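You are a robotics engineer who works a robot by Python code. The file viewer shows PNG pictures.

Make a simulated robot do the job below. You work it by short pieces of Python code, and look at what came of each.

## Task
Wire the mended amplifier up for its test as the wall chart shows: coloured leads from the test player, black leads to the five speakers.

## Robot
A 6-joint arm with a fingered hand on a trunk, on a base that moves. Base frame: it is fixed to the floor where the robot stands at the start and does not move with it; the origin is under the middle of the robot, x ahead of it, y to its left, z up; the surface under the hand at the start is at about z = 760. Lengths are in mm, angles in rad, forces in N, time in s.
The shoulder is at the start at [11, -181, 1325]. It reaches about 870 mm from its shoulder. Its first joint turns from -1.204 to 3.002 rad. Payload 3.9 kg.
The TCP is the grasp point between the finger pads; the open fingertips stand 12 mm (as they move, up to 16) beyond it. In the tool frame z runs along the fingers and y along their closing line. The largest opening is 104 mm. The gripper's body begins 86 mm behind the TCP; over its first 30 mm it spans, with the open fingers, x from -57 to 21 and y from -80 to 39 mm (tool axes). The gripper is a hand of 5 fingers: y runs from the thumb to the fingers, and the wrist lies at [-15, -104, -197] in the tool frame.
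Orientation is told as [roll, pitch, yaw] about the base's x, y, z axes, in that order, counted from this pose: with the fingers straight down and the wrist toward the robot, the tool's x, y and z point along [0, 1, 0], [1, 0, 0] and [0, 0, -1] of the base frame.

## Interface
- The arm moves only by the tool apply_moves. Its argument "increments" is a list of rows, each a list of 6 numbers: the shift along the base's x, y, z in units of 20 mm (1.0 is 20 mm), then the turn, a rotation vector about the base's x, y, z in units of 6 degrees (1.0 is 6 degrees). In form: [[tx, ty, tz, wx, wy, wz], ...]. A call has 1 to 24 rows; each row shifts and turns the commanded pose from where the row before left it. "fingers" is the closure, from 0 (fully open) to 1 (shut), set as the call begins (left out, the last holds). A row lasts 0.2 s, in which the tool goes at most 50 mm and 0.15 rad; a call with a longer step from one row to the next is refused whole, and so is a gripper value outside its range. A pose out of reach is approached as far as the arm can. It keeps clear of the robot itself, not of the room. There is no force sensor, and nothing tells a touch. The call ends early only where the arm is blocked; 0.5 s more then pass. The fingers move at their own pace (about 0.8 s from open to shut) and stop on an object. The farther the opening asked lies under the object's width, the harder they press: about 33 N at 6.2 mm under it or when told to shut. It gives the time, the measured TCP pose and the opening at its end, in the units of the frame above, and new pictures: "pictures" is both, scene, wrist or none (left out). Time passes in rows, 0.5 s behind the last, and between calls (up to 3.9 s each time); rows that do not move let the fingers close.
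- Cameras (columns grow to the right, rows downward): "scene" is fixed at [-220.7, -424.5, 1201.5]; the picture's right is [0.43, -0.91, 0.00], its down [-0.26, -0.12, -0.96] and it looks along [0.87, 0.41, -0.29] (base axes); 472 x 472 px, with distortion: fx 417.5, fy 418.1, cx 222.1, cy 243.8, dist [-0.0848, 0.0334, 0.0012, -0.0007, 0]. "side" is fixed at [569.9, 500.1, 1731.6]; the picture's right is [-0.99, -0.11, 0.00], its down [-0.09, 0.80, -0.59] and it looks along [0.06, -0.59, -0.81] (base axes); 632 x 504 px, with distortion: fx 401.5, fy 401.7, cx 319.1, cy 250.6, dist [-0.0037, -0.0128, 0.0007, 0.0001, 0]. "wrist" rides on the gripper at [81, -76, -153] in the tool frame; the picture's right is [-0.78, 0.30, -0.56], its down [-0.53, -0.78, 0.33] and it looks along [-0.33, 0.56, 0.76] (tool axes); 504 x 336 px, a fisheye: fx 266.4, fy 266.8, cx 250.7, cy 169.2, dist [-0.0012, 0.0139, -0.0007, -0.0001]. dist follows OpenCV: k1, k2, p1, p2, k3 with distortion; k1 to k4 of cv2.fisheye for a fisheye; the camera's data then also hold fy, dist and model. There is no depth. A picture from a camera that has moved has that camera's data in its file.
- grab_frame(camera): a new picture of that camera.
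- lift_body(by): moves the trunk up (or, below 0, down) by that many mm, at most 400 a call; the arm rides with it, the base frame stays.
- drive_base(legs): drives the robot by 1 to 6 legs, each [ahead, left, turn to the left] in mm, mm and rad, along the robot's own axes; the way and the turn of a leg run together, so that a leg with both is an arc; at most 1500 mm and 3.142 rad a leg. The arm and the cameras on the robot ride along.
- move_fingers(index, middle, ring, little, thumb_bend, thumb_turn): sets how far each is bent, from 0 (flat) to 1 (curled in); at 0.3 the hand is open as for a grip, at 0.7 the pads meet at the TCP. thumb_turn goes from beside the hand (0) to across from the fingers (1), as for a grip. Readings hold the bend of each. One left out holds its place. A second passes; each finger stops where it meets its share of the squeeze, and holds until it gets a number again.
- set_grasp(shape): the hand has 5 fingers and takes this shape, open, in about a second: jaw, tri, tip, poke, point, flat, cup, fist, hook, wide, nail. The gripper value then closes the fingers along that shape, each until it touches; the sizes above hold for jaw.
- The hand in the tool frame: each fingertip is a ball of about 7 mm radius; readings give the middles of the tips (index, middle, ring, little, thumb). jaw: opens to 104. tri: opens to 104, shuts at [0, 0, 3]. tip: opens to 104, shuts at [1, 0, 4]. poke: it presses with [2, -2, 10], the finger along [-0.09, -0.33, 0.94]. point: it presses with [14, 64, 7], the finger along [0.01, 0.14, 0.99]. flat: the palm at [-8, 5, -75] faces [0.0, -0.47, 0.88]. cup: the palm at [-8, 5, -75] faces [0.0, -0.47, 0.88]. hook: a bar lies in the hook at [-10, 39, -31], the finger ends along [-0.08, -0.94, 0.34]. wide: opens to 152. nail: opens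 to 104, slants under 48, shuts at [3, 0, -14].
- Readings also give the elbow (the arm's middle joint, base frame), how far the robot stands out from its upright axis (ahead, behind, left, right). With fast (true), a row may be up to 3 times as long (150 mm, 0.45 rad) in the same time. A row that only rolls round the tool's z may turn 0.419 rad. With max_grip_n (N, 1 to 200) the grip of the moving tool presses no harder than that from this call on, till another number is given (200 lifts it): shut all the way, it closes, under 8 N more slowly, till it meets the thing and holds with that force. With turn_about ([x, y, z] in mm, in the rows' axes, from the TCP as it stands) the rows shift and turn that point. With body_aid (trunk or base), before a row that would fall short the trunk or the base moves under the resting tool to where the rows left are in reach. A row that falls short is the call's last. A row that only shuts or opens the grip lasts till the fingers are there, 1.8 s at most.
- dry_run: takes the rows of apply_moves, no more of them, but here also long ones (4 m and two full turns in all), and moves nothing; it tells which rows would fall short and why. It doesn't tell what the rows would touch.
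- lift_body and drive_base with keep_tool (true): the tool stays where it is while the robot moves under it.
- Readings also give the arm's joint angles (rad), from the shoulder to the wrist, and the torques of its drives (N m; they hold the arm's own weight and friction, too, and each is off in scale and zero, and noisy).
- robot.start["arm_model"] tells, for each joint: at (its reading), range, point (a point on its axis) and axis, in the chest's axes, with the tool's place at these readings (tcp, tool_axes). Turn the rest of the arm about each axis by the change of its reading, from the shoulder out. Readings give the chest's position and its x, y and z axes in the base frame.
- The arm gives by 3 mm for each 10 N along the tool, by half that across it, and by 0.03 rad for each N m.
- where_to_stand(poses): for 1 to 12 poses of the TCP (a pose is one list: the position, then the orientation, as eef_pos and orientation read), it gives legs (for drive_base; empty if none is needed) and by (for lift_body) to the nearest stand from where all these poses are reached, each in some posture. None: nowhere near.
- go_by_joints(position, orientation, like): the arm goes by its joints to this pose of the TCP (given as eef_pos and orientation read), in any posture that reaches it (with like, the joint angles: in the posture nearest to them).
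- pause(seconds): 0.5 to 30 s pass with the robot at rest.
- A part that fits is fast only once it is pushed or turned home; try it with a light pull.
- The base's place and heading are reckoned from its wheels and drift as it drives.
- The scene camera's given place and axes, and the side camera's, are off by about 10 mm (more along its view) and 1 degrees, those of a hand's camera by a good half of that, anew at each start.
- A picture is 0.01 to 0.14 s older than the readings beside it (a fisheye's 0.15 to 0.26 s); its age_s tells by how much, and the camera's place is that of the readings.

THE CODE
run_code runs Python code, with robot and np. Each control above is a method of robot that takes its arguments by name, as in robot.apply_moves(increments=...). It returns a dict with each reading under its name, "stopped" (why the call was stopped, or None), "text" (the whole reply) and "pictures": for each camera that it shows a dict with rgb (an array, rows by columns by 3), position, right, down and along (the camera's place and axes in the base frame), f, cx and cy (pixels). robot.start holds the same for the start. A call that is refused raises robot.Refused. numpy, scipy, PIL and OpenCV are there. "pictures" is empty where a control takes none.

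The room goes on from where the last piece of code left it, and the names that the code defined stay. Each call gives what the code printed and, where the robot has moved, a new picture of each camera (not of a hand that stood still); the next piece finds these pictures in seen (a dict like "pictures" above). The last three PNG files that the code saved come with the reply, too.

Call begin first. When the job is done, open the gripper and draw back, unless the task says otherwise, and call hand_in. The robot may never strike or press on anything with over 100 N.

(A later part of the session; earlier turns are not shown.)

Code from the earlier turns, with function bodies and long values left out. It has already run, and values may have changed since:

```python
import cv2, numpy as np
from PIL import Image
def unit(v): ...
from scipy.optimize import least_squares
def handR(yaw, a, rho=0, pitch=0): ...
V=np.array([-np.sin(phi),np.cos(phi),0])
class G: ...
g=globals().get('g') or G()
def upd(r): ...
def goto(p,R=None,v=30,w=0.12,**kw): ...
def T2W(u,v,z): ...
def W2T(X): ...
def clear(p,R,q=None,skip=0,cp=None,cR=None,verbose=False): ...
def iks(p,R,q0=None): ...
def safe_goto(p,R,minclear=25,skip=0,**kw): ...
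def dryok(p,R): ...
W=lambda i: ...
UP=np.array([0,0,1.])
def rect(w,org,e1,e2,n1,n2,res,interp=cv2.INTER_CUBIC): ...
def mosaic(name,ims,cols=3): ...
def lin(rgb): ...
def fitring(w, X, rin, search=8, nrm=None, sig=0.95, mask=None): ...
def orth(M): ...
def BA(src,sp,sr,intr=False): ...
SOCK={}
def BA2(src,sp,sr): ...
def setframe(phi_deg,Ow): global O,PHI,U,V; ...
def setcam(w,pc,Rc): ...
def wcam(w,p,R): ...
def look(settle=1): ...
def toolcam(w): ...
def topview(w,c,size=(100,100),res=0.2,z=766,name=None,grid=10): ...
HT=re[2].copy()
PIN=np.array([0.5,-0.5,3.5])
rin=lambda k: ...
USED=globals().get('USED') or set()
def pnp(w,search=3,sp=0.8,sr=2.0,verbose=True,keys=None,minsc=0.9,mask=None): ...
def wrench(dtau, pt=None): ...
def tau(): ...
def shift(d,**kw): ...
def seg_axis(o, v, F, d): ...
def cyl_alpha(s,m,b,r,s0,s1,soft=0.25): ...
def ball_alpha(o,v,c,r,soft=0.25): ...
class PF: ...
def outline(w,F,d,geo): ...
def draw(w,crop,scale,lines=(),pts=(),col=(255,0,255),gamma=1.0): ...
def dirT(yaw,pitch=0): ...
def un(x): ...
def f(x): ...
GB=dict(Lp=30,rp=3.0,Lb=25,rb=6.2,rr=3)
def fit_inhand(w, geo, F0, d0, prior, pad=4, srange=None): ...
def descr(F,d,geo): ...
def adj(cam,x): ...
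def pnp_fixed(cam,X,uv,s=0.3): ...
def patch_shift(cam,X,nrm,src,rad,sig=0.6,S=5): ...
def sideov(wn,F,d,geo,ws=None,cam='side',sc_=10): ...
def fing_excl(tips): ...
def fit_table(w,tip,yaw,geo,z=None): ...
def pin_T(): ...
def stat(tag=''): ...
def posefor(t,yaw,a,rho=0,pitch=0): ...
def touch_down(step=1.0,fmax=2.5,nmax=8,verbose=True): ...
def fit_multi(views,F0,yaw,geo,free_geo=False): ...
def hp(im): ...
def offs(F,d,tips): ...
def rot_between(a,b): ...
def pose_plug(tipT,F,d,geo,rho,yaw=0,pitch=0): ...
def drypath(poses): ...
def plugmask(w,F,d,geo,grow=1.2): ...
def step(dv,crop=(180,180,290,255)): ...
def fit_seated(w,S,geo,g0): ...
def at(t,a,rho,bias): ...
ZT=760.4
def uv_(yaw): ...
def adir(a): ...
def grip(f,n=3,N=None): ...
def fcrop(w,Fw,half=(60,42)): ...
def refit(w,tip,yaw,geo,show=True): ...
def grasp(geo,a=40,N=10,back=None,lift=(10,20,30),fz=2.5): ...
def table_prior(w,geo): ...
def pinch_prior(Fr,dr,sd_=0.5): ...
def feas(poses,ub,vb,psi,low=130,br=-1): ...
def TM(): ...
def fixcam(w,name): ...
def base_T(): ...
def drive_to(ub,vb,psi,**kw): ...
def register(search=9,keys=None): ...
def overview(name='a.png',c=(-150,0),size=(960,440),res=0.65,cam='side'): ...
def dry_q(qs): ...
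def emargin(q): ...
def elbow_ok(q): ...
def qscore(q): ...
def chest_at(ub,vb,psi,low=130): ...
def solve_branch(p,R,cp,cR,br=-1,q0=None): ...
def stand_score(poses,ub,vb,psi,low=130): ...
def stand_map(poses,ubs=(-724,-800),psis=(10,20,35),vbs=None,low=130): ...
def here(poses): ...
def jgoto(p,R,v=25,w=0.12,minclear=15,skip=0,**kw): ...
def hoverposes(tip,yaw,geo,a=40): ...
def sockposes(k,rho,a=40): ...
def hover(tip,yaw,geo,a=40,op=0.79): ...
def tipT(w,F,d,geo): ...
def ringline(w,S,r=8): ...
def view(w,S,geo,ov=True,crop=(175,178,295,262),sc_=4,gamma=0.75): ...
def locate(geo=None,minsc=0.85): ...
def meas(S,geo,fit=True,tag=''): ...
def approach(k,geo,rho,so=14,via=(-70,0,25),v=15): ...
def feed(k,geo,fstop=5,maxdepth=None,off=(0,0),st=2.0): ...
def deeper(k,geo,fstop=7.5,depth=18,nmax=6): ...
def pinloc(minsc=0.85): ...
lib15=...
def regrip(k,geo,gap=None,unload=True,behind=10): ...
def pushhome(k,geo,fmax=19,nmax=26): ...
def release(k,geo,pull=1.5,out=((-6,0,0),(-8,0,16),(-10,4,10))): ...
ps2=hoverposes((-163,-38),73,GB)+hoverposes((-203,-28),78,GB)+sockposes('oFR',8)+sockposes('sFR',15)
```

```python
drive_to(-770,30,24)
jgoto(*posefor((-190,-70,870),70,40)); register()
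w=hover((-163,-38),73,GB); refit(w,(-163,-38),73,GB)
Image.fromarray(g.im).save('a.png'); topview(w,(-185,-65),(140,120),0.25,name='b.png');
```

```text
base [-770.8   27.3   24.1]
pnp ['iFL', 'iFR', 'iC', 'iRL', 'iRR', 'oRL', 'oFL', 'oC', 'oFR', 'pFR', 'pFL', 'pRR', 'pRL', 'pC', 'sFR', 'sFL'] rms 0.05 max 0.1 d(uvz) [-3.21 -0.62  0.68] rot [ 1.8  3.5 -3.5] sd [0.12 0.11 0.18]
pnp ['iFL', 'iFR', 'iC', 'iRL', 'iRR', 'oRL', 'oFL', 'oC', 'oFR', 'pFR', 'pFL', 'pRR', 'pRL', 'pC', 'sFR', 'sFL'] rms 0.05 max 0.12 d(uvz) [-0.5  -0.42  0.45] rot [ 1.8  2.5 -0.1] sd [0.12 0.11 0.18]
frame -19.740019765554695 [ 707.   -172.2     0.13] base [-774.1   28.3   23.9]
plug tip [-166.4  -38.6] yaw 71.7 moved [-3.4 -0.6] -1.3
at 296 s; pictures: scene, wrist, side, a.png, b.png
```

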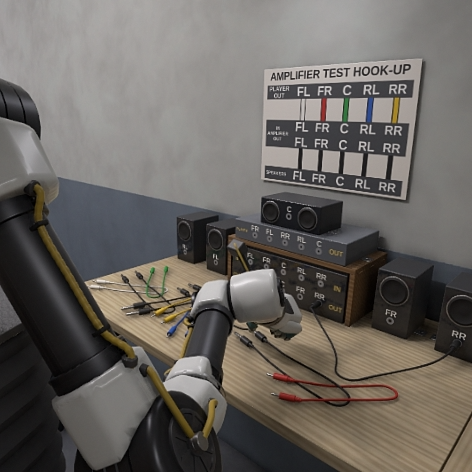

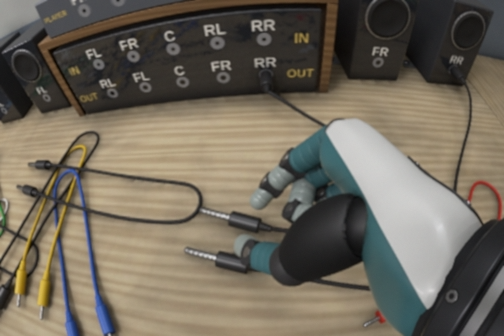

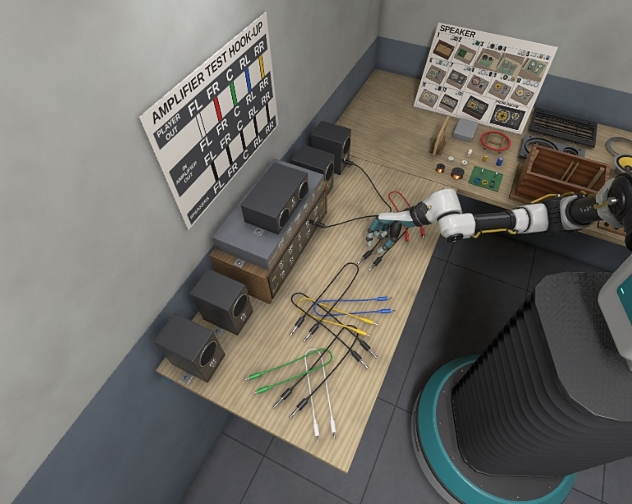

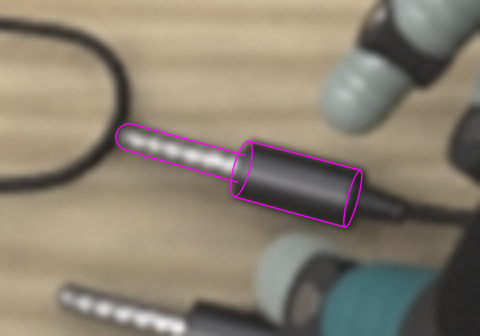

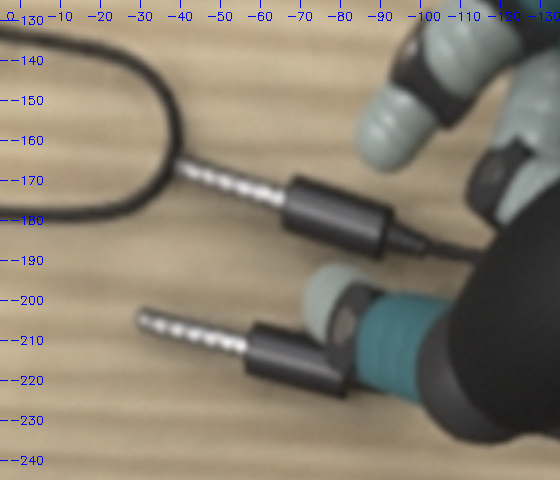

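```python
grip(0.81,2)
if grasp(GB):
    import shutil; shutil.copy('a.png','b.png')
    if g.r['opening']>6 and abs(g.d@g.dA)>0.98:
        approach('oFR',GB,8); feed('oFR',GB)
```

```text
plug tip [-165.7  -38.9] yaw 72.0 moved [ 0.8 -0.3] 0.3
touch z 769.5 [-1.1 -0.8  3.6]
shut pin [-178.   -79.5  768.5] open 15.0 idx [ 1.  11.5  3.7] thb [  0.6 -12.1   1.6] tau [ 6.22  6.91  7.02 -1.04  0.47  0.03]
table tip [36.9  -4.23 27.77] F [10.45 -0.99 13.98] tilt 27.5 side -6.2 grip at 13.8, axis below 5.6
lift  tip [31.87 -2.24 34.06] F [ 8.19 -0.44 15.73] tilt 37.7 side -3.5 open 11.2
lift  tip [31.18 -1.28 35.18] F [ 7.93 -0.05 16.26] tilt 39.1 side -2.4 open 11.2
lift  tip [35.83 -4.94 28.47] F [ 9.77 -1.28 14.07] tilt 28.9 side -7.0 open 11.2
 rings 8 tip [31.37 -2.94 34.8 ] F [ 7.98 -0.68 16.14] tilt 38.6 side -4.3 | rel [-30.5  -1.1  -7.4] ang [-1.4 -9.7]
 rings 8 tip [31.03 -4.18 34.7 ] F [ 7.81 -1.25 15.94] tilt 38.9 side -5.6 | rel [-14.6   0.8   0.2] ang [ 1.5 -0.7]
 rings 9 tip [32.5  -8.64 32.14] F [11.31  2.65 14.16] tilt 40.3 side -22.1 | rel [-14.1   3.6   4. ] ang [18.   0.6]
 rings 9 tip [ 17.75 -12.04  19.54] F [ 9.53 13.42  5.97] tilt 58.8 side -58.1 | rel [-32.4   5.5   1.4] ang [55.9 -4. ]
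 rings 9 tip [ 26.65 -11.27 -10.33] F [12.46 14.33 -3.73] tilt -25.0 side -58.5 | rel [-43.6  -2.6  28.8] ang [49.5 35.3]
 rings 3  | rel [-3.9 -0.1  4.5] ang [49.5 35.3]
 rings 3  | rel [-3.9 -0.2  4.4] ang [49.5 35.5]
[-2.2 -0.2  4.3] F-2.6 [-0.6 -0.   4.3] F-4.0 [1.1 0.2 4.3] F-4.2 [3.6 0.1 4.2] F-3.8 [4.3 0.2 4.4] F-6.0
 pin [ -8.5 -56.8 768.7] open 0.0 idx [2.3 4.6 4.5] thb [-0.7 -3.2  4.1] tau [10.76 -0.6   3.01  1.06  1.03 -0.21]
at 333 s; pictures: scene, wrist, side, b.png, a.png
```

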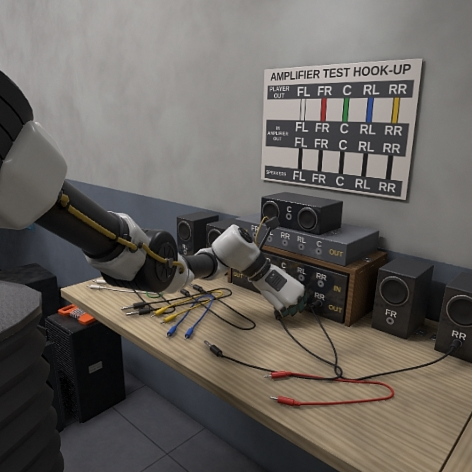

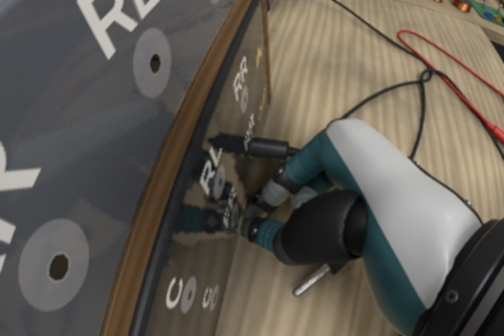

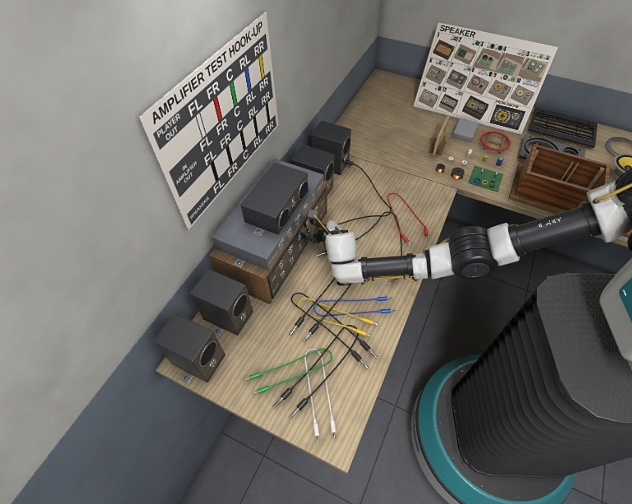

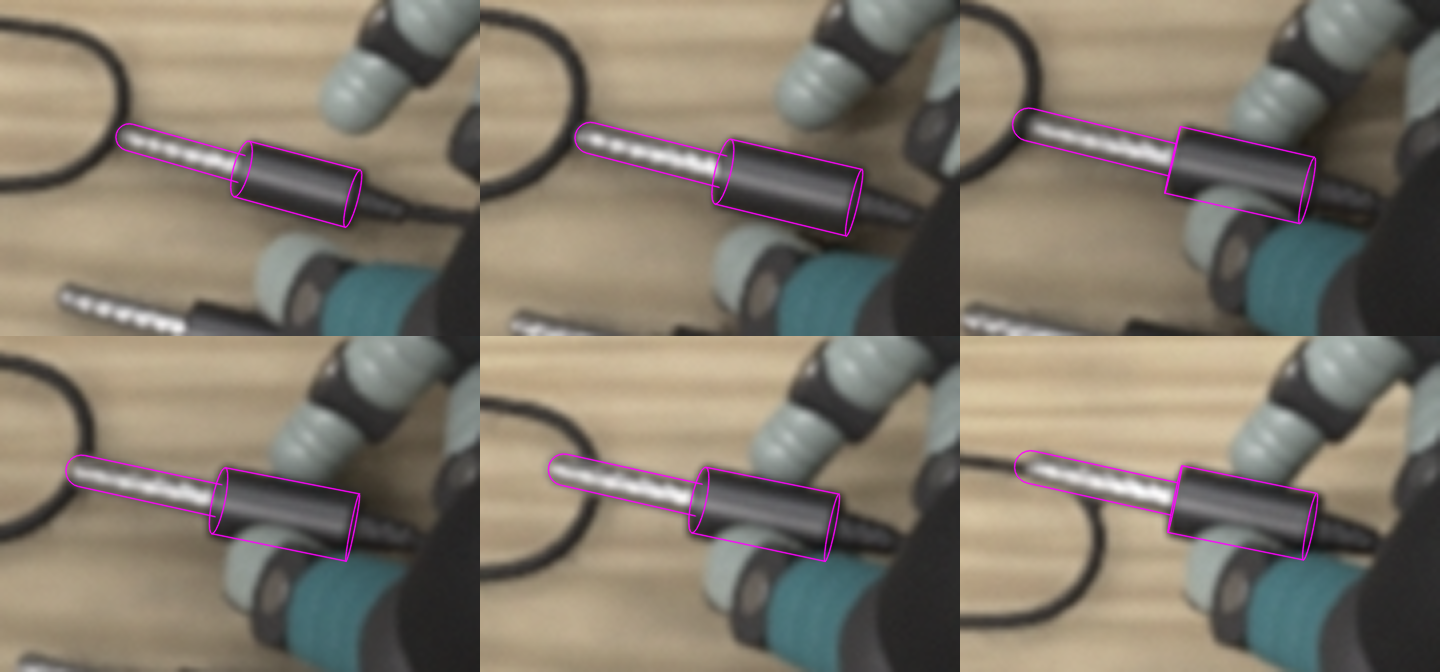

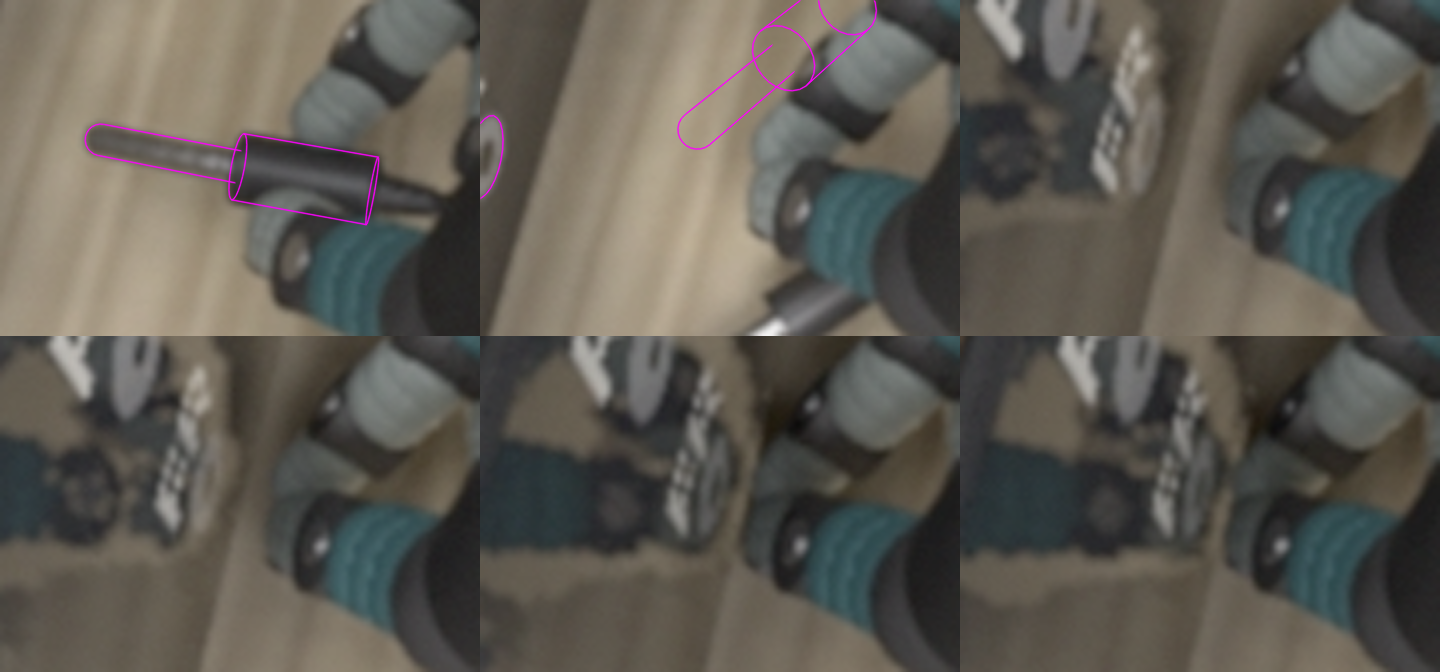

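```python
shift((-5,0,8)); stat(); shift((-6,0,30),n=3); shift((-40,0,30),n=3); stat()
grip(0.79)
jgoto(*posefor((-130,-60,870),40,40)); w=pnp(look())
topview(w,(-110,-80),(360,260),0.35,name='b.png',grid=20); overview();
```

```text
pin [ -9.1 -56.4 768.8] open 0.0 idx [2.3 4.6 4.5] thb [-0.7 -3.2  4.1] tau [14.31 -1.42  5.72 -0.36 -0.4  -0.11]
 pin [-58.  -57.2 825.5] open 0.0 idx [2.3 4.6 4.5] thb [-1.6 -3.6  2.4] tau [16.27  0.62  8.34 -1.6   0.12  0.07]
pnp ['iFL', 'iFR', 'iC', 'iRL', 'iRR', 'oRL', 'oFL', 'oC', 'oFR', 'pFR', 'pFL', 'pRR', 'pRL', 'pC', 'sC', 'sFR'] rms 0.05 max 0.14 d(uvz) [ 0.91  0.1  -0.09] rot [ 1.1  1.2 -1.7] sd [0.07 0.07 0.08]
at 339 s; pictures: scene, wrist, side, b.png, a.png
```

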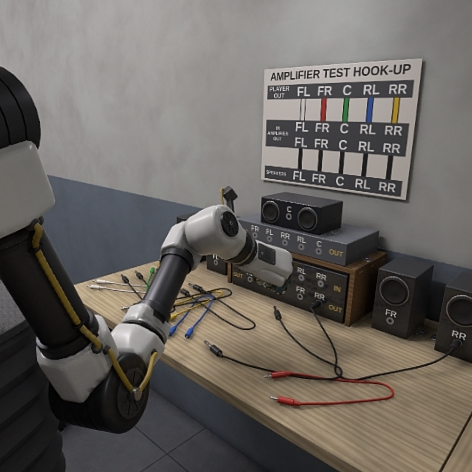

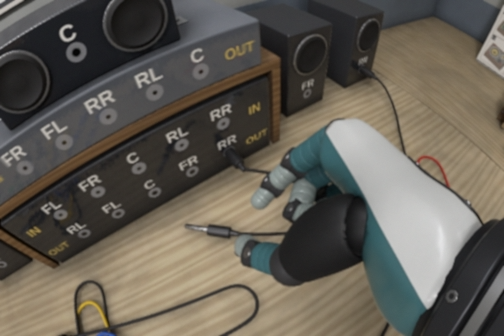

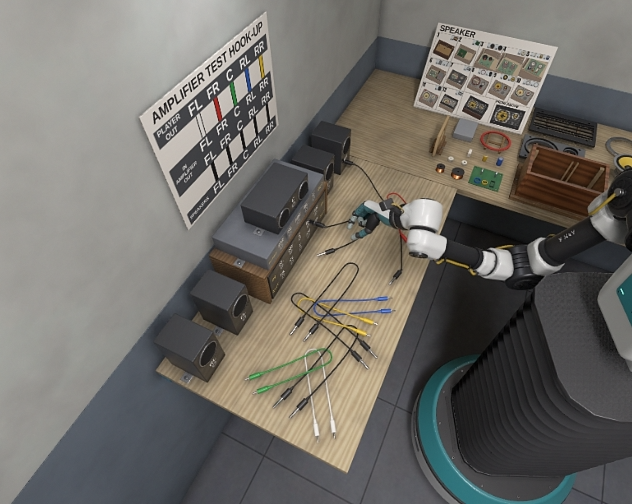

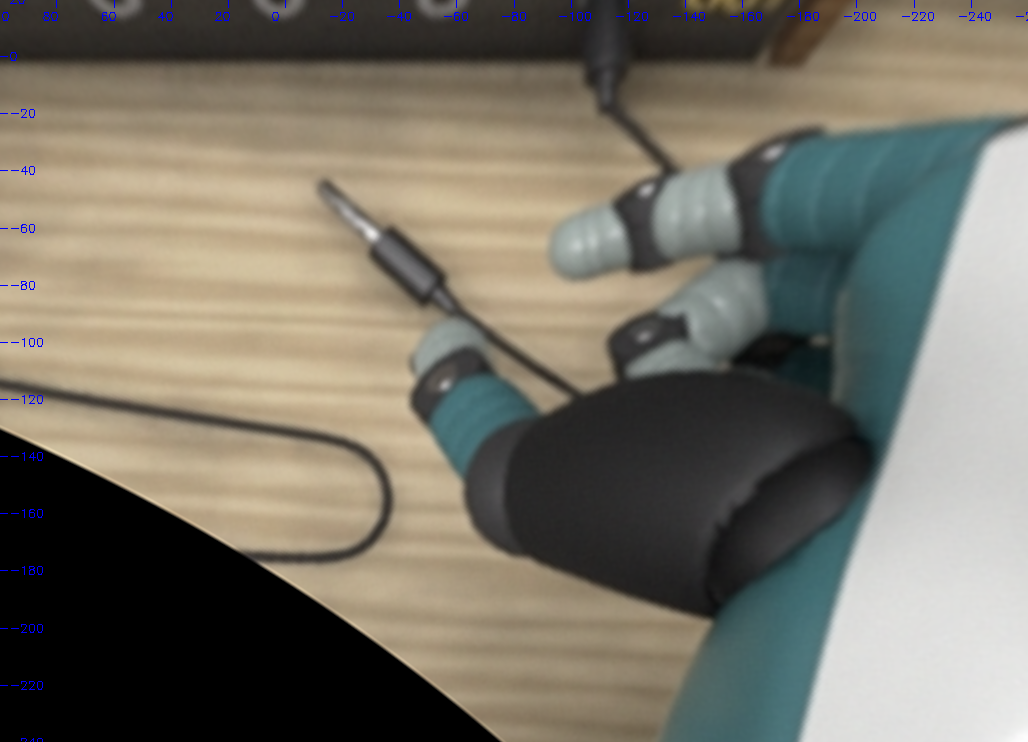

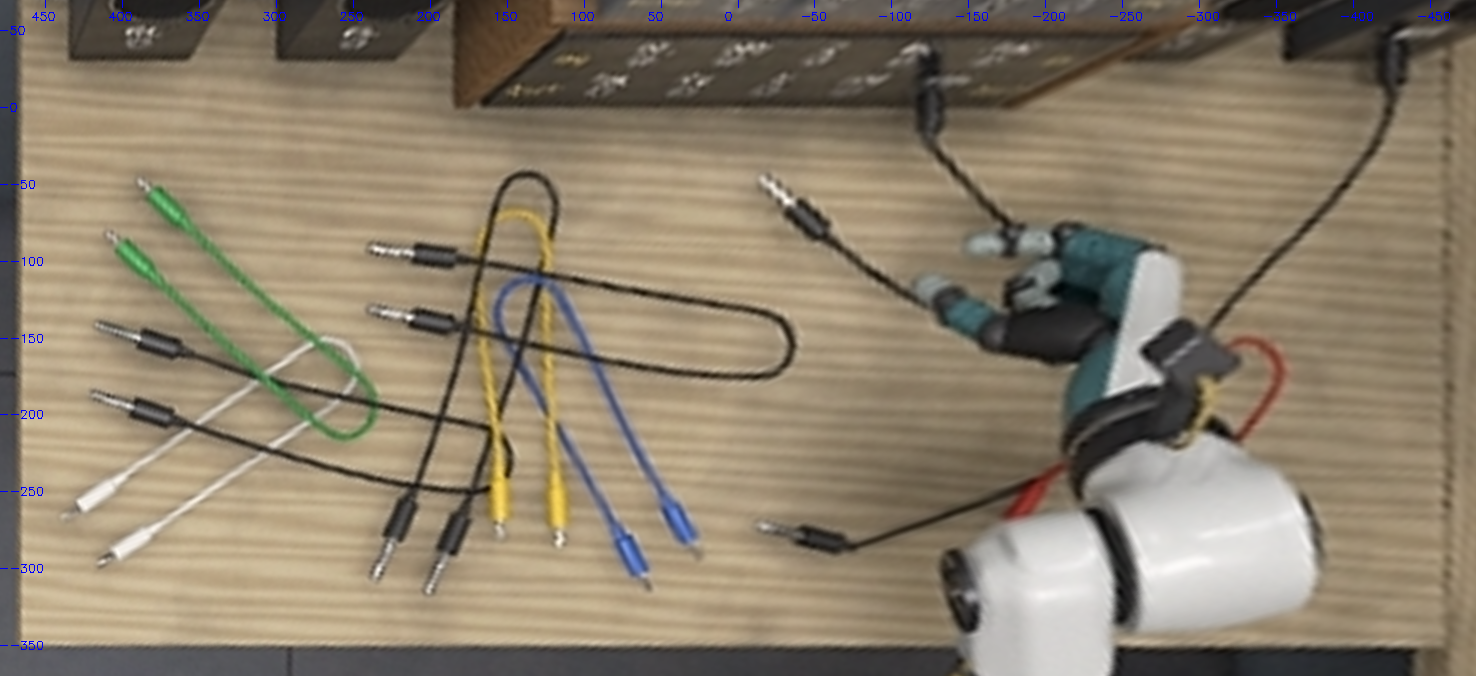

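```python
lib16 = r'''
def rob(r,c=1.5): return np.sign(r)*c*np.sqrt(2*(np.sqrt(1+(r/c)**2)-1))
class Lost(Exception): pass
def fit_inhand(w,geo,F0,d0,prior,pad=4,srange=None):
    tc=toolcam(w); pf=PF(tc,F0,d0,geo,pad=pad+2,excl=fing_excl(w['tips']),srange=srange)
    e1=unit(np.cross(d0,[0,1,0]));e2=np.cross(d0,e1)
    def un(x): return F0+x[:3],unit(d0+(x[3]*e1+x[4]*e2)/30)
    x=np.zeros(5)
    for it in range(2):
        def f(x):
            F,d=un(x-20); return np.r_[rob(pf.res(F,d,geo)*0.5),prior(F,d),(x-20)/[3,3,3,4,4]]
        s=least_squares(f,x+20,diff_step=3e-3); x=s.x-20
        F,d=un(x); pf.setmask(F,d,geo,pad)
    s.rms=float(np.sqrt(np.mean(pf.res(F,d,geo)**2))); g.rms=s.rms
    return F,d,s
def pinch_prior(Fr,dr,sd_=0.5):
    s0=(Fr-PIN)@dr; C0=Fr-s0*dr; v=unit(C0-HT)
    def pr(F,d): return np.array([((F-s0*d)-C0)@v/sd_,(d-dr)@v/0.03])
    return pr
def held(geo):
    t=np.array(g.r['fingertips']); return np.linalg.norm(t[0]-t[4])>2*geo['rb']+6.5
def track(w,geo):
    if not held(geo): raise Lost('fingers shut: '+str(g.r['fingertips']))
    F,d,s=fit_inhand(w,geo,g.F,g.d,pinch_prior(g.FA,g.dA,0.3))
    if np.linalg.norm(F-g.FA)>6 or d@g.dA<0.96:
        Image.fromarray(draw(w,(160,170,310,280),5,outline(toolcam(w),F,d,geo))).save('c.png'); raise Lost('plug moved: '+descr(F,d,geo))
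    g.F,g.d=F,d
def descr(F,d,geo): return 'tip %s F %s tilt %.1f side %.1f rms %.2f'%((F+d*geo['Lp']).round(1),F.round(1),np.degrees(np.arctan2(d[2],d[0])),np.degrees(np.arcsin(d[1])),g.rms)
def meas(S,geo,fit=True,tag=''):
    w=locate(geo)
    if not held(geo): raise Lost('fingers shut')
    if fit: track(w,geo)
    rel=tipT(w,g.F,g.d,geo)-S; dw=w['R']@g.d; ang=np.degrees([np.arcsin(dw@V),np.arcsin(dw@UP)])
    print(tag,'rings',w['nr'],(descr(g.F,g.d,geo) if fit else ''),'| rel',rel.round(1),'ang',ang.round(1)); return w,rel,ang
def grasp(geo,a=40,N=10,back=None,lift=(12,45),fz=2.5,press=1.0):
    back=geo['Lb']/2 if back is None else back
    FT,yw=g.FT,g.yw; c=FT-back*uv_(yw); ims=[g.im]
    goto(*posefor((c[0],c[1],788),yw,a),v=10); goto(*posefor((c[0],c[1],775),yw,a),v=6)
    w=look(); tip,yw2=refit(w,(FT+geo['Lp']*uv_(yw))[:2],yw,geo); ims.append(g.im)
    if np.linalg.norm(g.FT-FT)>4: print('fit jumped'); mosaic('a.png',ims); return False
    c=g.FT-back*uv_(yw2); p,R=posefor((c[0],c[1],772),yw2,a); goto(p,R,v=6); t0=tau()
    Fz=touch_down(fmax=fz,verbose=False); print('touch z',pin_T()[2].round(1),Fz.round(1))
    grip(geo['pre'],3,N); shift((0,0,-press)); grip(1.0,6,N); stat('shut'); print('press',wrench(tau()-t0).round(1))
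    wb=look(0); a0=adir(a); wp=pnp(wb,verbose=False)
    if wp['nr']>=3: wb=wp
    g.FA,g.dA,s=fit_inhand(wb,geo,PIN+a0*back+3*np.array([-a0[2],0,a0[0]]),a0,table_prior(wb,geo)); g.F,g.d=g.FA.copy(),g.dA.copy()
    print('table',descr(g.F,g.d,geo),offs(g.F,g.d,wb['tips'])); ims.append(draw(wb,(180,178,300,262),4,outline(toolcam(wb),g.F,g.d,geo))); mosaic('a.png',ims)
    for dz in lift:
        shift((0,0,dz),n=3); w=look(); track(w,geo); t=w['tips']; print('lift ',descr(g.F,g.d,geo),'tips',t[0],t[4])
        ims.append(draw(w,(180,178,300,262),4,outline(toolcam(w),g.F,g.d,geo))); mosaic('a.png',ims)
    return True
'''
open('lib16.py','w').write(lib16); exec(lib16); g.rms=0
w=hover((-43,-13),44,GB,op=0.8); refit(w,(-43,-13),44,GB)
if grasp(GB,lift=(14,),press=3.0):
    for k in range(5):
        upd(robot.pause(seconds=5)); w=look(0); track(w,GB); print(g.r['time'],descr(g.F,g.d,GB),w['tips'][[0,4]].tolist())
```

```text
plug tip [-44.3 -12.4] yaw 47.1 moved [-1.3  0.6] 3.1
plug tip [-44.7 -12.6] yaw 47.7 moved [-0.4 -0.2] 0.6
touch z 769.2 [-4.2 -0.8  4.7]
shut pin [-74.6 -43.7 768.4] open 13.7 idx [ 1.1 11.3  3.3] thb [  1.9 -11.7   2.2] tau [ 9.94  2.13  6.26 -0.75  0.04 -0.05]
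press [-1.4 -1.4  5.9]
table tip [32.  -1.  32.6] F [ 9.3 -0.7 13.1] tilt 40.7 side -0.6 rms 0.95 grip at 12.6, axis below 2.8
lift  tip [30.4 -2.5 33.8] F [ 8.1 -1.3 13.7] tilt 41.9 side -2.4 rms 0.90 tips [ 0.8 12.   4. ] [  0.6 -12.8   3.6]
357.9 tip [31.1 -0.7 33.9] F [ 8.8 -0.8 13.9] tilt 41.8 side 0.2 rms 0.80 [[1.2, 11.0, 2.4], [2.3, -13.2, 3.0]]
362.9 tip [30.9 -0.5 34.1] F [ 8.7 -0.9 13.9] tilt 42.2 side 0.8 rms 0.83 [[1.0, 10.8, 4.0], [0.7, -11.8, 2.7]]
367.9 tip [30.4 -0.3 34.7] F [ 8.4 -1.  14.3] tilt 42.8 side 1.3 rms 0.91 [[1.0, 10.8, 4.0], [0.4, -11.9, 4.1]]
372.9 tip [30.4 -0.2 34.5] F [ 8.4 -0.9 14. ] tilt 43.0 side 1.2 rms 0.87 [[1.0, 10.8, 4.0], [0.4, -11.9, 4.1]]
377.9 tip [30.3 -0.1 34.6] F [ 8.4 -0.8 14.1] tilt 43.2 side 1.3 rms 0.86 [[1.0, 10.8, 4.0], [0.4, -11.9, 4.1]]
at 378 s; pictures: scene, wrist, side, a.png
```

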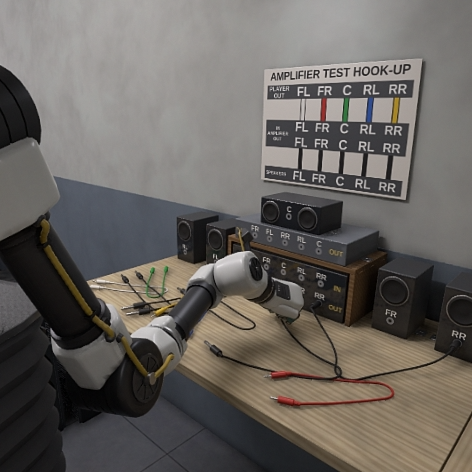

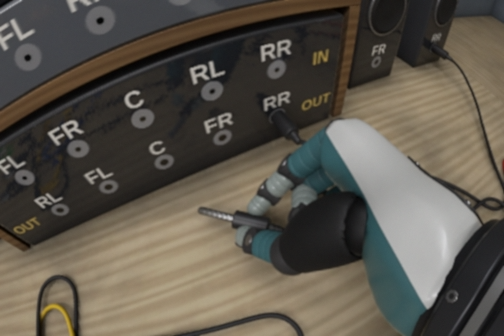

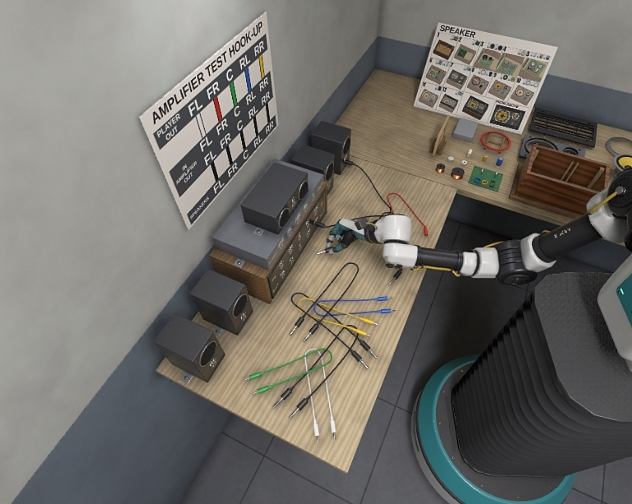

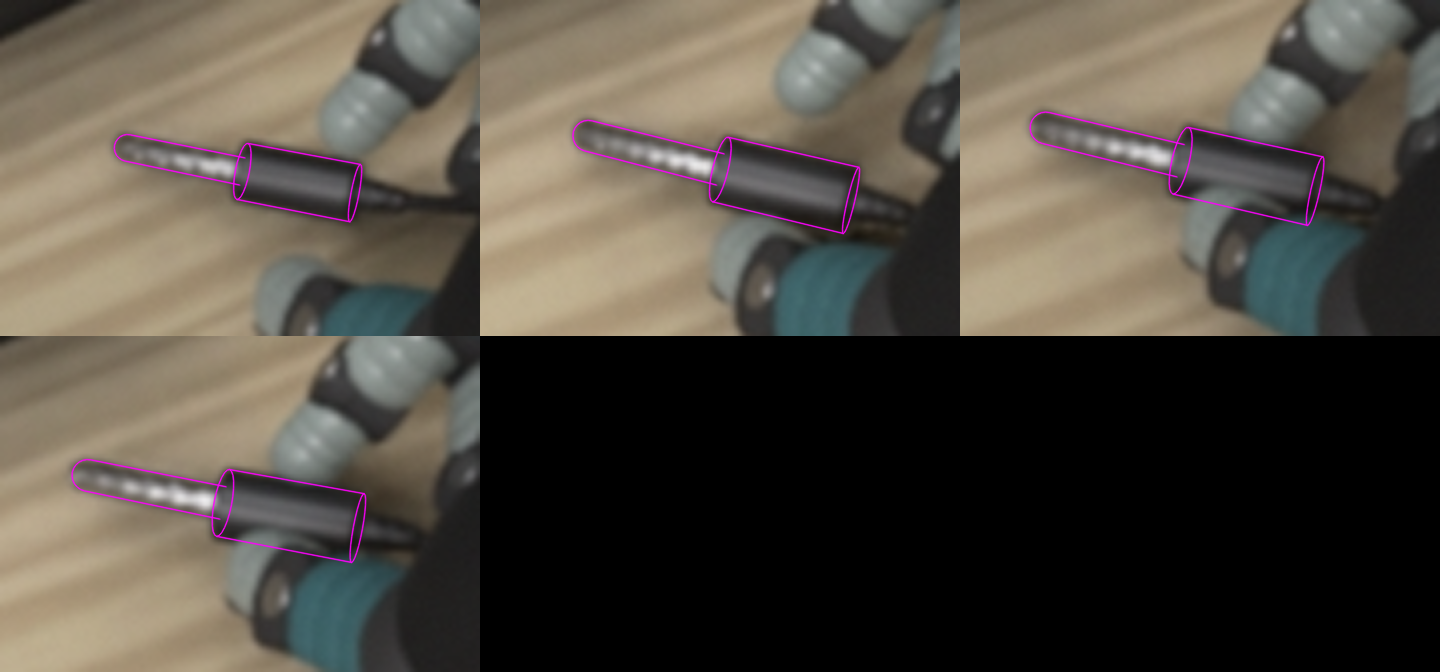

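```python
lib17 = r'''
def approach(k,geo,rho,so=14,via=(-60,0,20),v=15):
    S=SOCK[k]; g.bias=np.zeros(3)
    if via is not None and jgoto(*pose_plug(S+via,g.F,g.d,geo,rho),v=v,w=0.08) is None: raise RuntimeError('no approach')
    if not held(geo): raise Lost('fingers shut')
    goto(*pose_plug(S+[-so-14,0,0],g.F,g.d,geo,rho),v=10); w,rel,ang=meas(S,geo); ims=[view(w,S,geo)]
    p,R=pose_plug(S+[-so,0,0],g.F,g.d,geo,rho); goto(p+g.p-w['p'],R,v=8)
    for it in range(3):
        w,rel,ang=meas(S,geo)
        if np.hypot(rel[1],rel[2])<1.0 or it==2: break
        if np.abs(rel[1:]).max()>6: raise Lost('large offset')
        shift((0.5,-rel[1]*0.8,-rel[2]*0.8))
    ims.append(view(w,S,geo)); g.ims=ims; g.rel=rel; mosaic('a.png',ims); return rel
def feed(k,geo,fstop=7,depth=18,off=(0,0),st=2.0,pre=4.5):
    S=SOCK[k]; rel=g.rel; ims=g.ims; off=np.array([0,off[0],off[1]],float)
    shift(np.array([-pre,0,0])+off-rel,n=2); w,rel,ang=meas(S,geo,False); t0=tau(); g.t0=t0
    if np.hypot(*(rel-off)[1:])>0.6 and w['nr']: shift(np.array([0.3,-(rel-off)[1]*0.8,-(rel-off)[2]*0.8])); w,rel,ang=meas(S,geo,False)
    ims.append(view(w,S,geo,False)); log=[]
    for it in range(20):
        c=np.clip(-(rel-off)*0.5,-0.7,0.7); shift((st,c[1],c[2])); w=locate(geo,0.8); rel=tipT(w,g.F,g.d,geo)-S; Fz=wrench(tau()-t0)
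        log.append('%.1f(%.1f,%.1f):%.1f'%(*rel,-Fz[0]))
        if it in (1,3): ims.append(view(w,S,geo,False))
        if Fz[0]<-fstop or rel[0]>depth or (Fz[0]<-2.5 and rel[0]<geo['Lp']*0.15) or not held(geo): break
    print(' '.join(log)); stat(); ims.append(view(w,S,geo,False)); mosaic('a.png',ims); g.rel=rel; return rel,Fz
'''
open('lib17.py','w').write(lib17); exec(lib17)
shift((-10,0,30),n=3); approach('oFR',GB,8); rel,Fz=feed('oFR',GB)
```

```text
rings 11 tip [31.6 -3.  33. ] F [ 8.8 -1.4 13.6] tilt 40.4 side -3.0 rms 0.82 | rel [-27.7   1.6   1.5] ang [4.  3.4]
 rings 9 tip [31.5 -3.2 32.9] F [ 8.8 -1.6 13.4] tilt 40.7 side -3.2 rms 0.80 | rel [-14.   0.   0.] ang [ 0.1 -0.7]
 rings 9  | rel [-4.8 -0.3  0.6] ang [ 0.1 -0.7]
 rings 8  | rel [-5.  -0.7 -0.6] ang [ 0.2 -0.6]
-2.6(-0.0,0.0):0.3
 pin [-44.2 -51.5 794.9] open 0.2 idx [4.2 4.3 3.5] thb [ 0.5 -5.7  2.6] tau [16.92  0.71  8.13 -1.54  0.16  0.11]
at 391 s; pictures: scene, wrist, side, a.png
```

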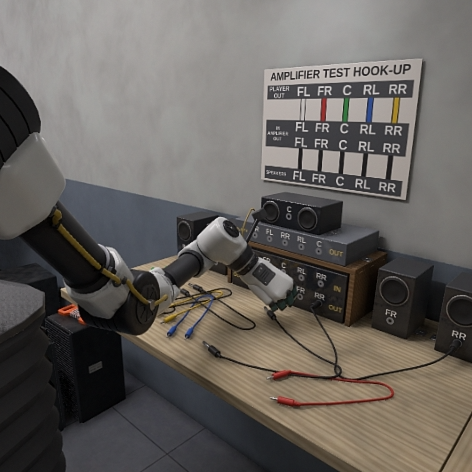

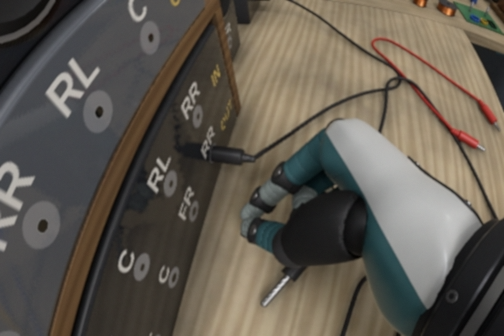

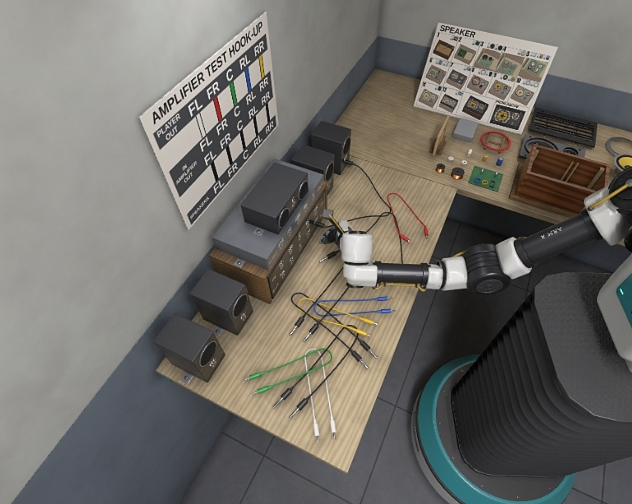

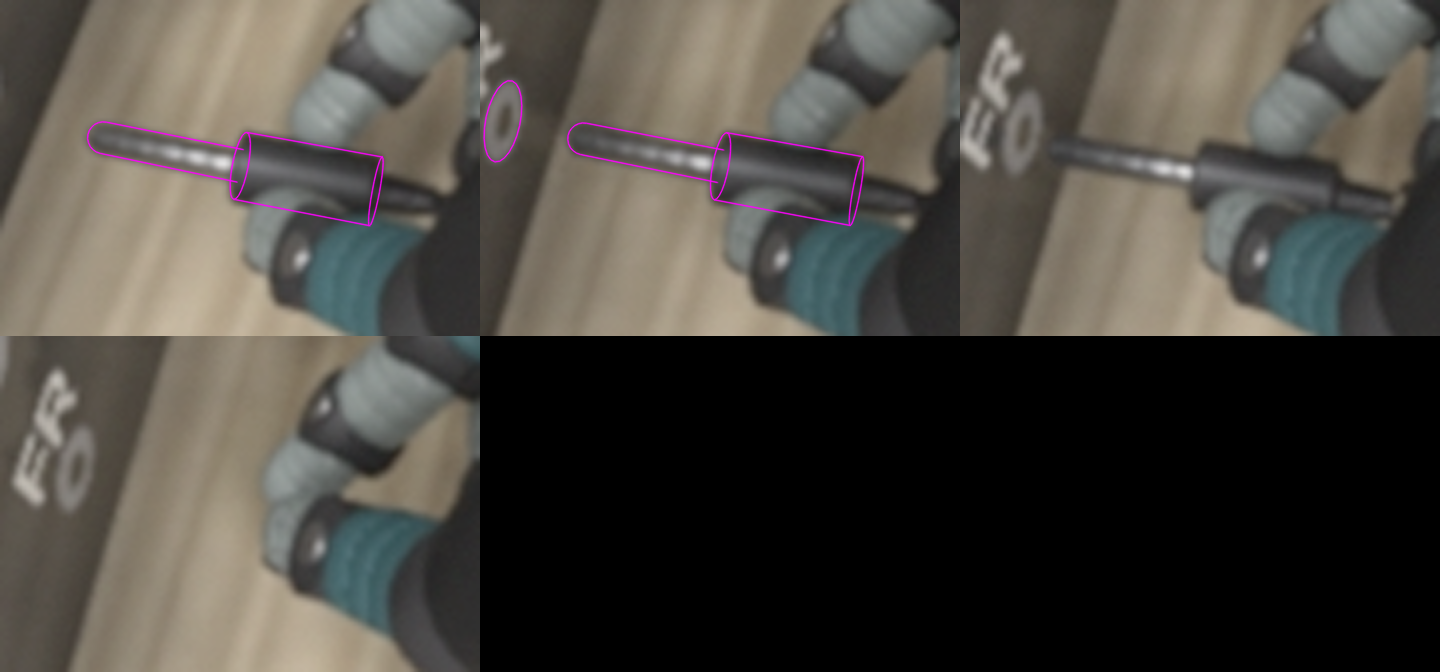

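```python
shift((-30,0,40),n=3); grip(0.8)
def tipsT(w): return W2T(w['p']+w['tips'][[0,4]]@w['R'].T)
for shp in ('tip','nail'):
    jgoto(*posefor((-80,45,830),60,30)); upd(robot.set_grasp(shape=shp)); grip(0.82,4)
    for a in (40,20,0):
        R=handR(PHI+60,a); M=np.array(g.r['fingertips'])[[0,4]].mean(0)
        goto(T2W(-80,45,790)-R@M,R,v=10); goto(T2W(-80,45,774)-R@M,R,v=6)
        Fz=touch_down(fmax=3.5,nmax=12,verbose=False); w=pnp(look(),verbose=False)
        print(shp,a,'tips z above table',(tipsT(w)[:,2]-ZT).round(1),Fz.round(1),w['nr'],w['tips'][[0,4]].tolist(),clear(g.p,g.R,g.q,skip=12))
        shift((0,0,25),n=2)
shift((0,0,30),n=2); w=pnp(look(),verbose=False); topview(w,(-70,-20),(200,140),0.3,name='b.png',grid=20);
```

```text
tip 40 tips z above table [7.9 9.6] [-2.5 -0.6  4. ] 11 [[-0.1, 17.3, 3.9], [1.0, -17.8, 2.9]] (13.4, 'table', 13)
tip 20 tips z above table [ 9. 10.] [-2.4 -0.7  4.7] 11 [[0.3, 15.7, 3.1], [0.9, -17.1, 2.6]] (35.7, 'table', 12)
tip 0 tips z above table [7.9 8.7] [-1.1  0.7  4.7] 10 [[0.5, 16.9, 3.3], [0.9, -17.1, 2.6]] (44.3, 'amp', 15)
goto err [ 1.85  2.56 -3.53] 
nail 40 tips z above table [12.6 12.7] [-3.4 -1.4  5.3] 11 [[3.3, 16.9, -13.5], [2.1, -17.0, -14.6]] (4.0, 'table', 13)
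nail 20 tips z above table [6.2 7.9] [-1.9  0.5  5.6] 11 [[3.3, 16.9, -13.5], [2.8, -17.5, -15.3]] (17.5, 'table', 12)
nail 0 tips z above table [5.5 6.9] [0.2 0.1 3.9] 11 [[3.2, 16.1, -13.5], [2.0, -18.1, -15.2]] (27.1, 'table', 12)
at 457 s; pictures: scene, wrist, side, b.png
```

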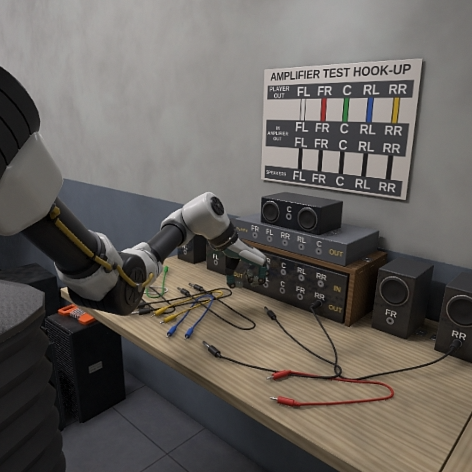

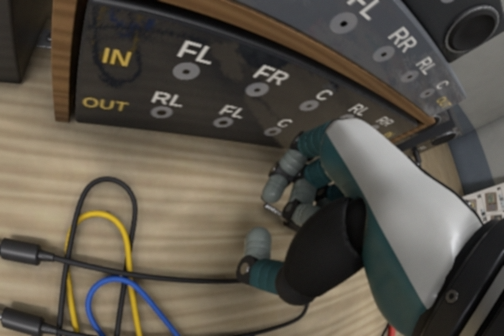

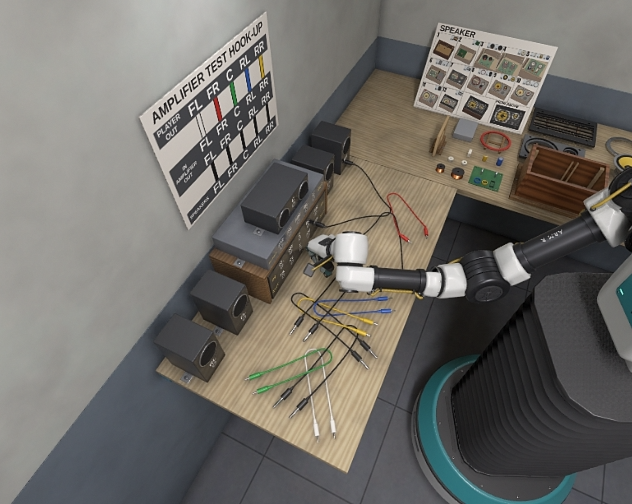

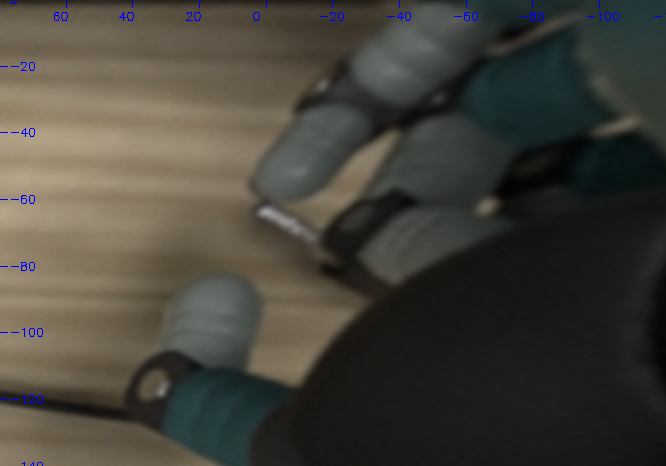

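```python
jgoto(*posefor((-100,-20,850),55,40)); upd(robot.set_grasp(shape='tip')); grip(0.8,4)
w=hover((-62,3),58,GB,op=0.8); topview(w,(-80,-25),(140,100),0.25,name='b.png'); refit(w,(-62,3),58,GB); Image.fromarray(g.im).save('a.png')
```

```text
plug tip [-64.4   1.7] yaw 60.4 moved [-2.4 -1.3] 2.4
at 465 s; pictures: scene, wrist, side, b.png, a.png
```

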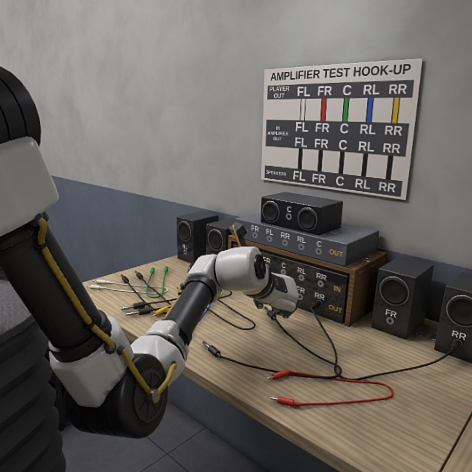

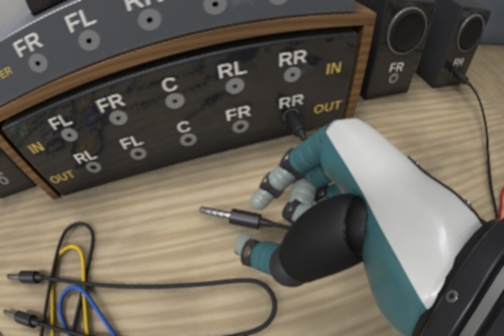

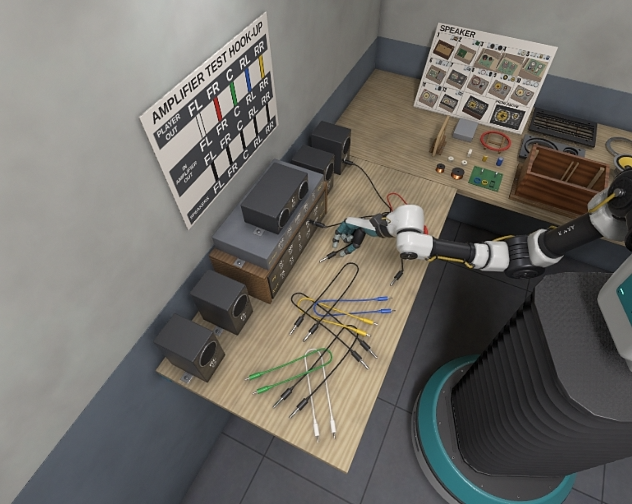

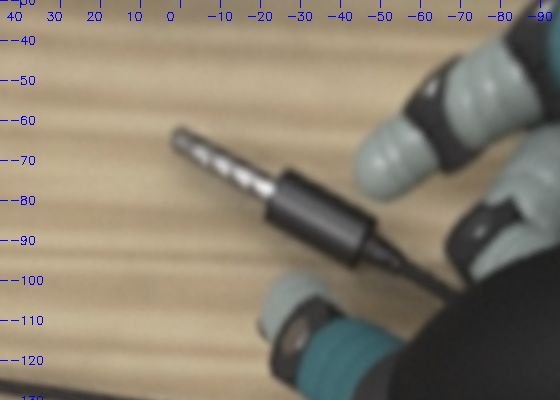

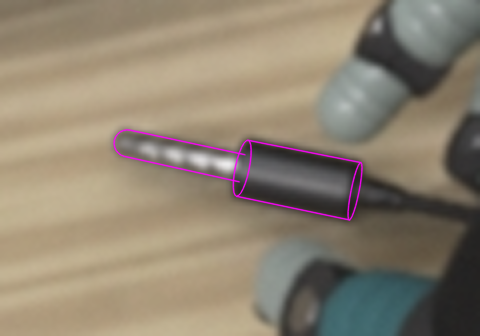

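```python
def tshift(a,b,c,h=7):
    A=a['rgb'].astype(np.float32).mean(2);B=b['rgb'].astype(np.float32).mean(2)
    from scipy.ndimage import map_coordinates as mc
    yy,xx=np.mgrid[-h:h+1,-h:h+1]; m=np.hypot(xx,yy)<=h; xx=xx[m]+c[0];yy=yy[m]+c[1]; y=mc(A,[yy,xx],order=1)
    def res(d):
        t=mc(B,[yy+d[1]-10,xx+d[0]-10],order=3); M=np.c_[t,np.ones(len(t))]; return y-M@np.linalg.lstsq(M,y,rcond=None)[0]
    return (least_squares(res,[10.,10.],diff_step=1e-2).x-10).round(2)
def watch(geo,n=8,dt=8):
    wr_=look(0)
    for k in range(n):
        upd(robot.pause(seconds=dt)); w=look(0)
        try: track(w,geo)
        except Lost as e: print('LOST',e); return False
        print(g.r['time'],descr(g.F,g.d,geo),'idx',tshift(wr_,w,(263,193)),'thb',tshift(wr_,w,(249,240)))
    return True
grasp(GB,N=5,lift=(12,),press=2.0)
c=pin_T(); goto(*posefor((c[0]-10,c[1],782),0,40),v=10,w=0.1)
watch(GB)
```

```text
plug tip [-62.2   3.5] yaw 60.9 moved [2.2 1.8] 0.5
touch z 768.8 [-0.9 -0.9  2.5]
shut pin [-82.7 -33.4 769.9] open 10.3 idx [ 1.3 10.9  3.3] thb [  0.7 -12.1   2.7] tau [10.01  3.53  6.5  -0.78  0.19 -0.03]
press [-1.3 -1.1  5.5]
table tip [31.3 -1.  33.2] F [ 8.5 -0.9 13.7] tilt 40.5 side -0.2 rms 1.02 grip at 12.6, axis below 3.3
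lift  tip [30.3 -3.6 33.7] F [ 7.5 -1.7 14.2] tilt 40.5 side -3.7 rms 0.89 tips [ 1.3 10.9  3.3] [  0.3 -13.1   2.6]
485.0 tip [30.8 -3.6 33.6] F [ 7.9 -2.  14.2] tilt 40.2 side -3.0 rms 0.88 idx [0.03 0.04] thb [-0.01 -0.02]
LOST fingers shut: [[2.0, 4.0, 4.6], [-9.1, -3.2, -56.5], [-25.6, -5.5, -63.8], [-36.3, -5.6, -68.5], [1.5, -5.4, 3.9]]
at 493 s; pictures: scene, wrist, side, a.png
```

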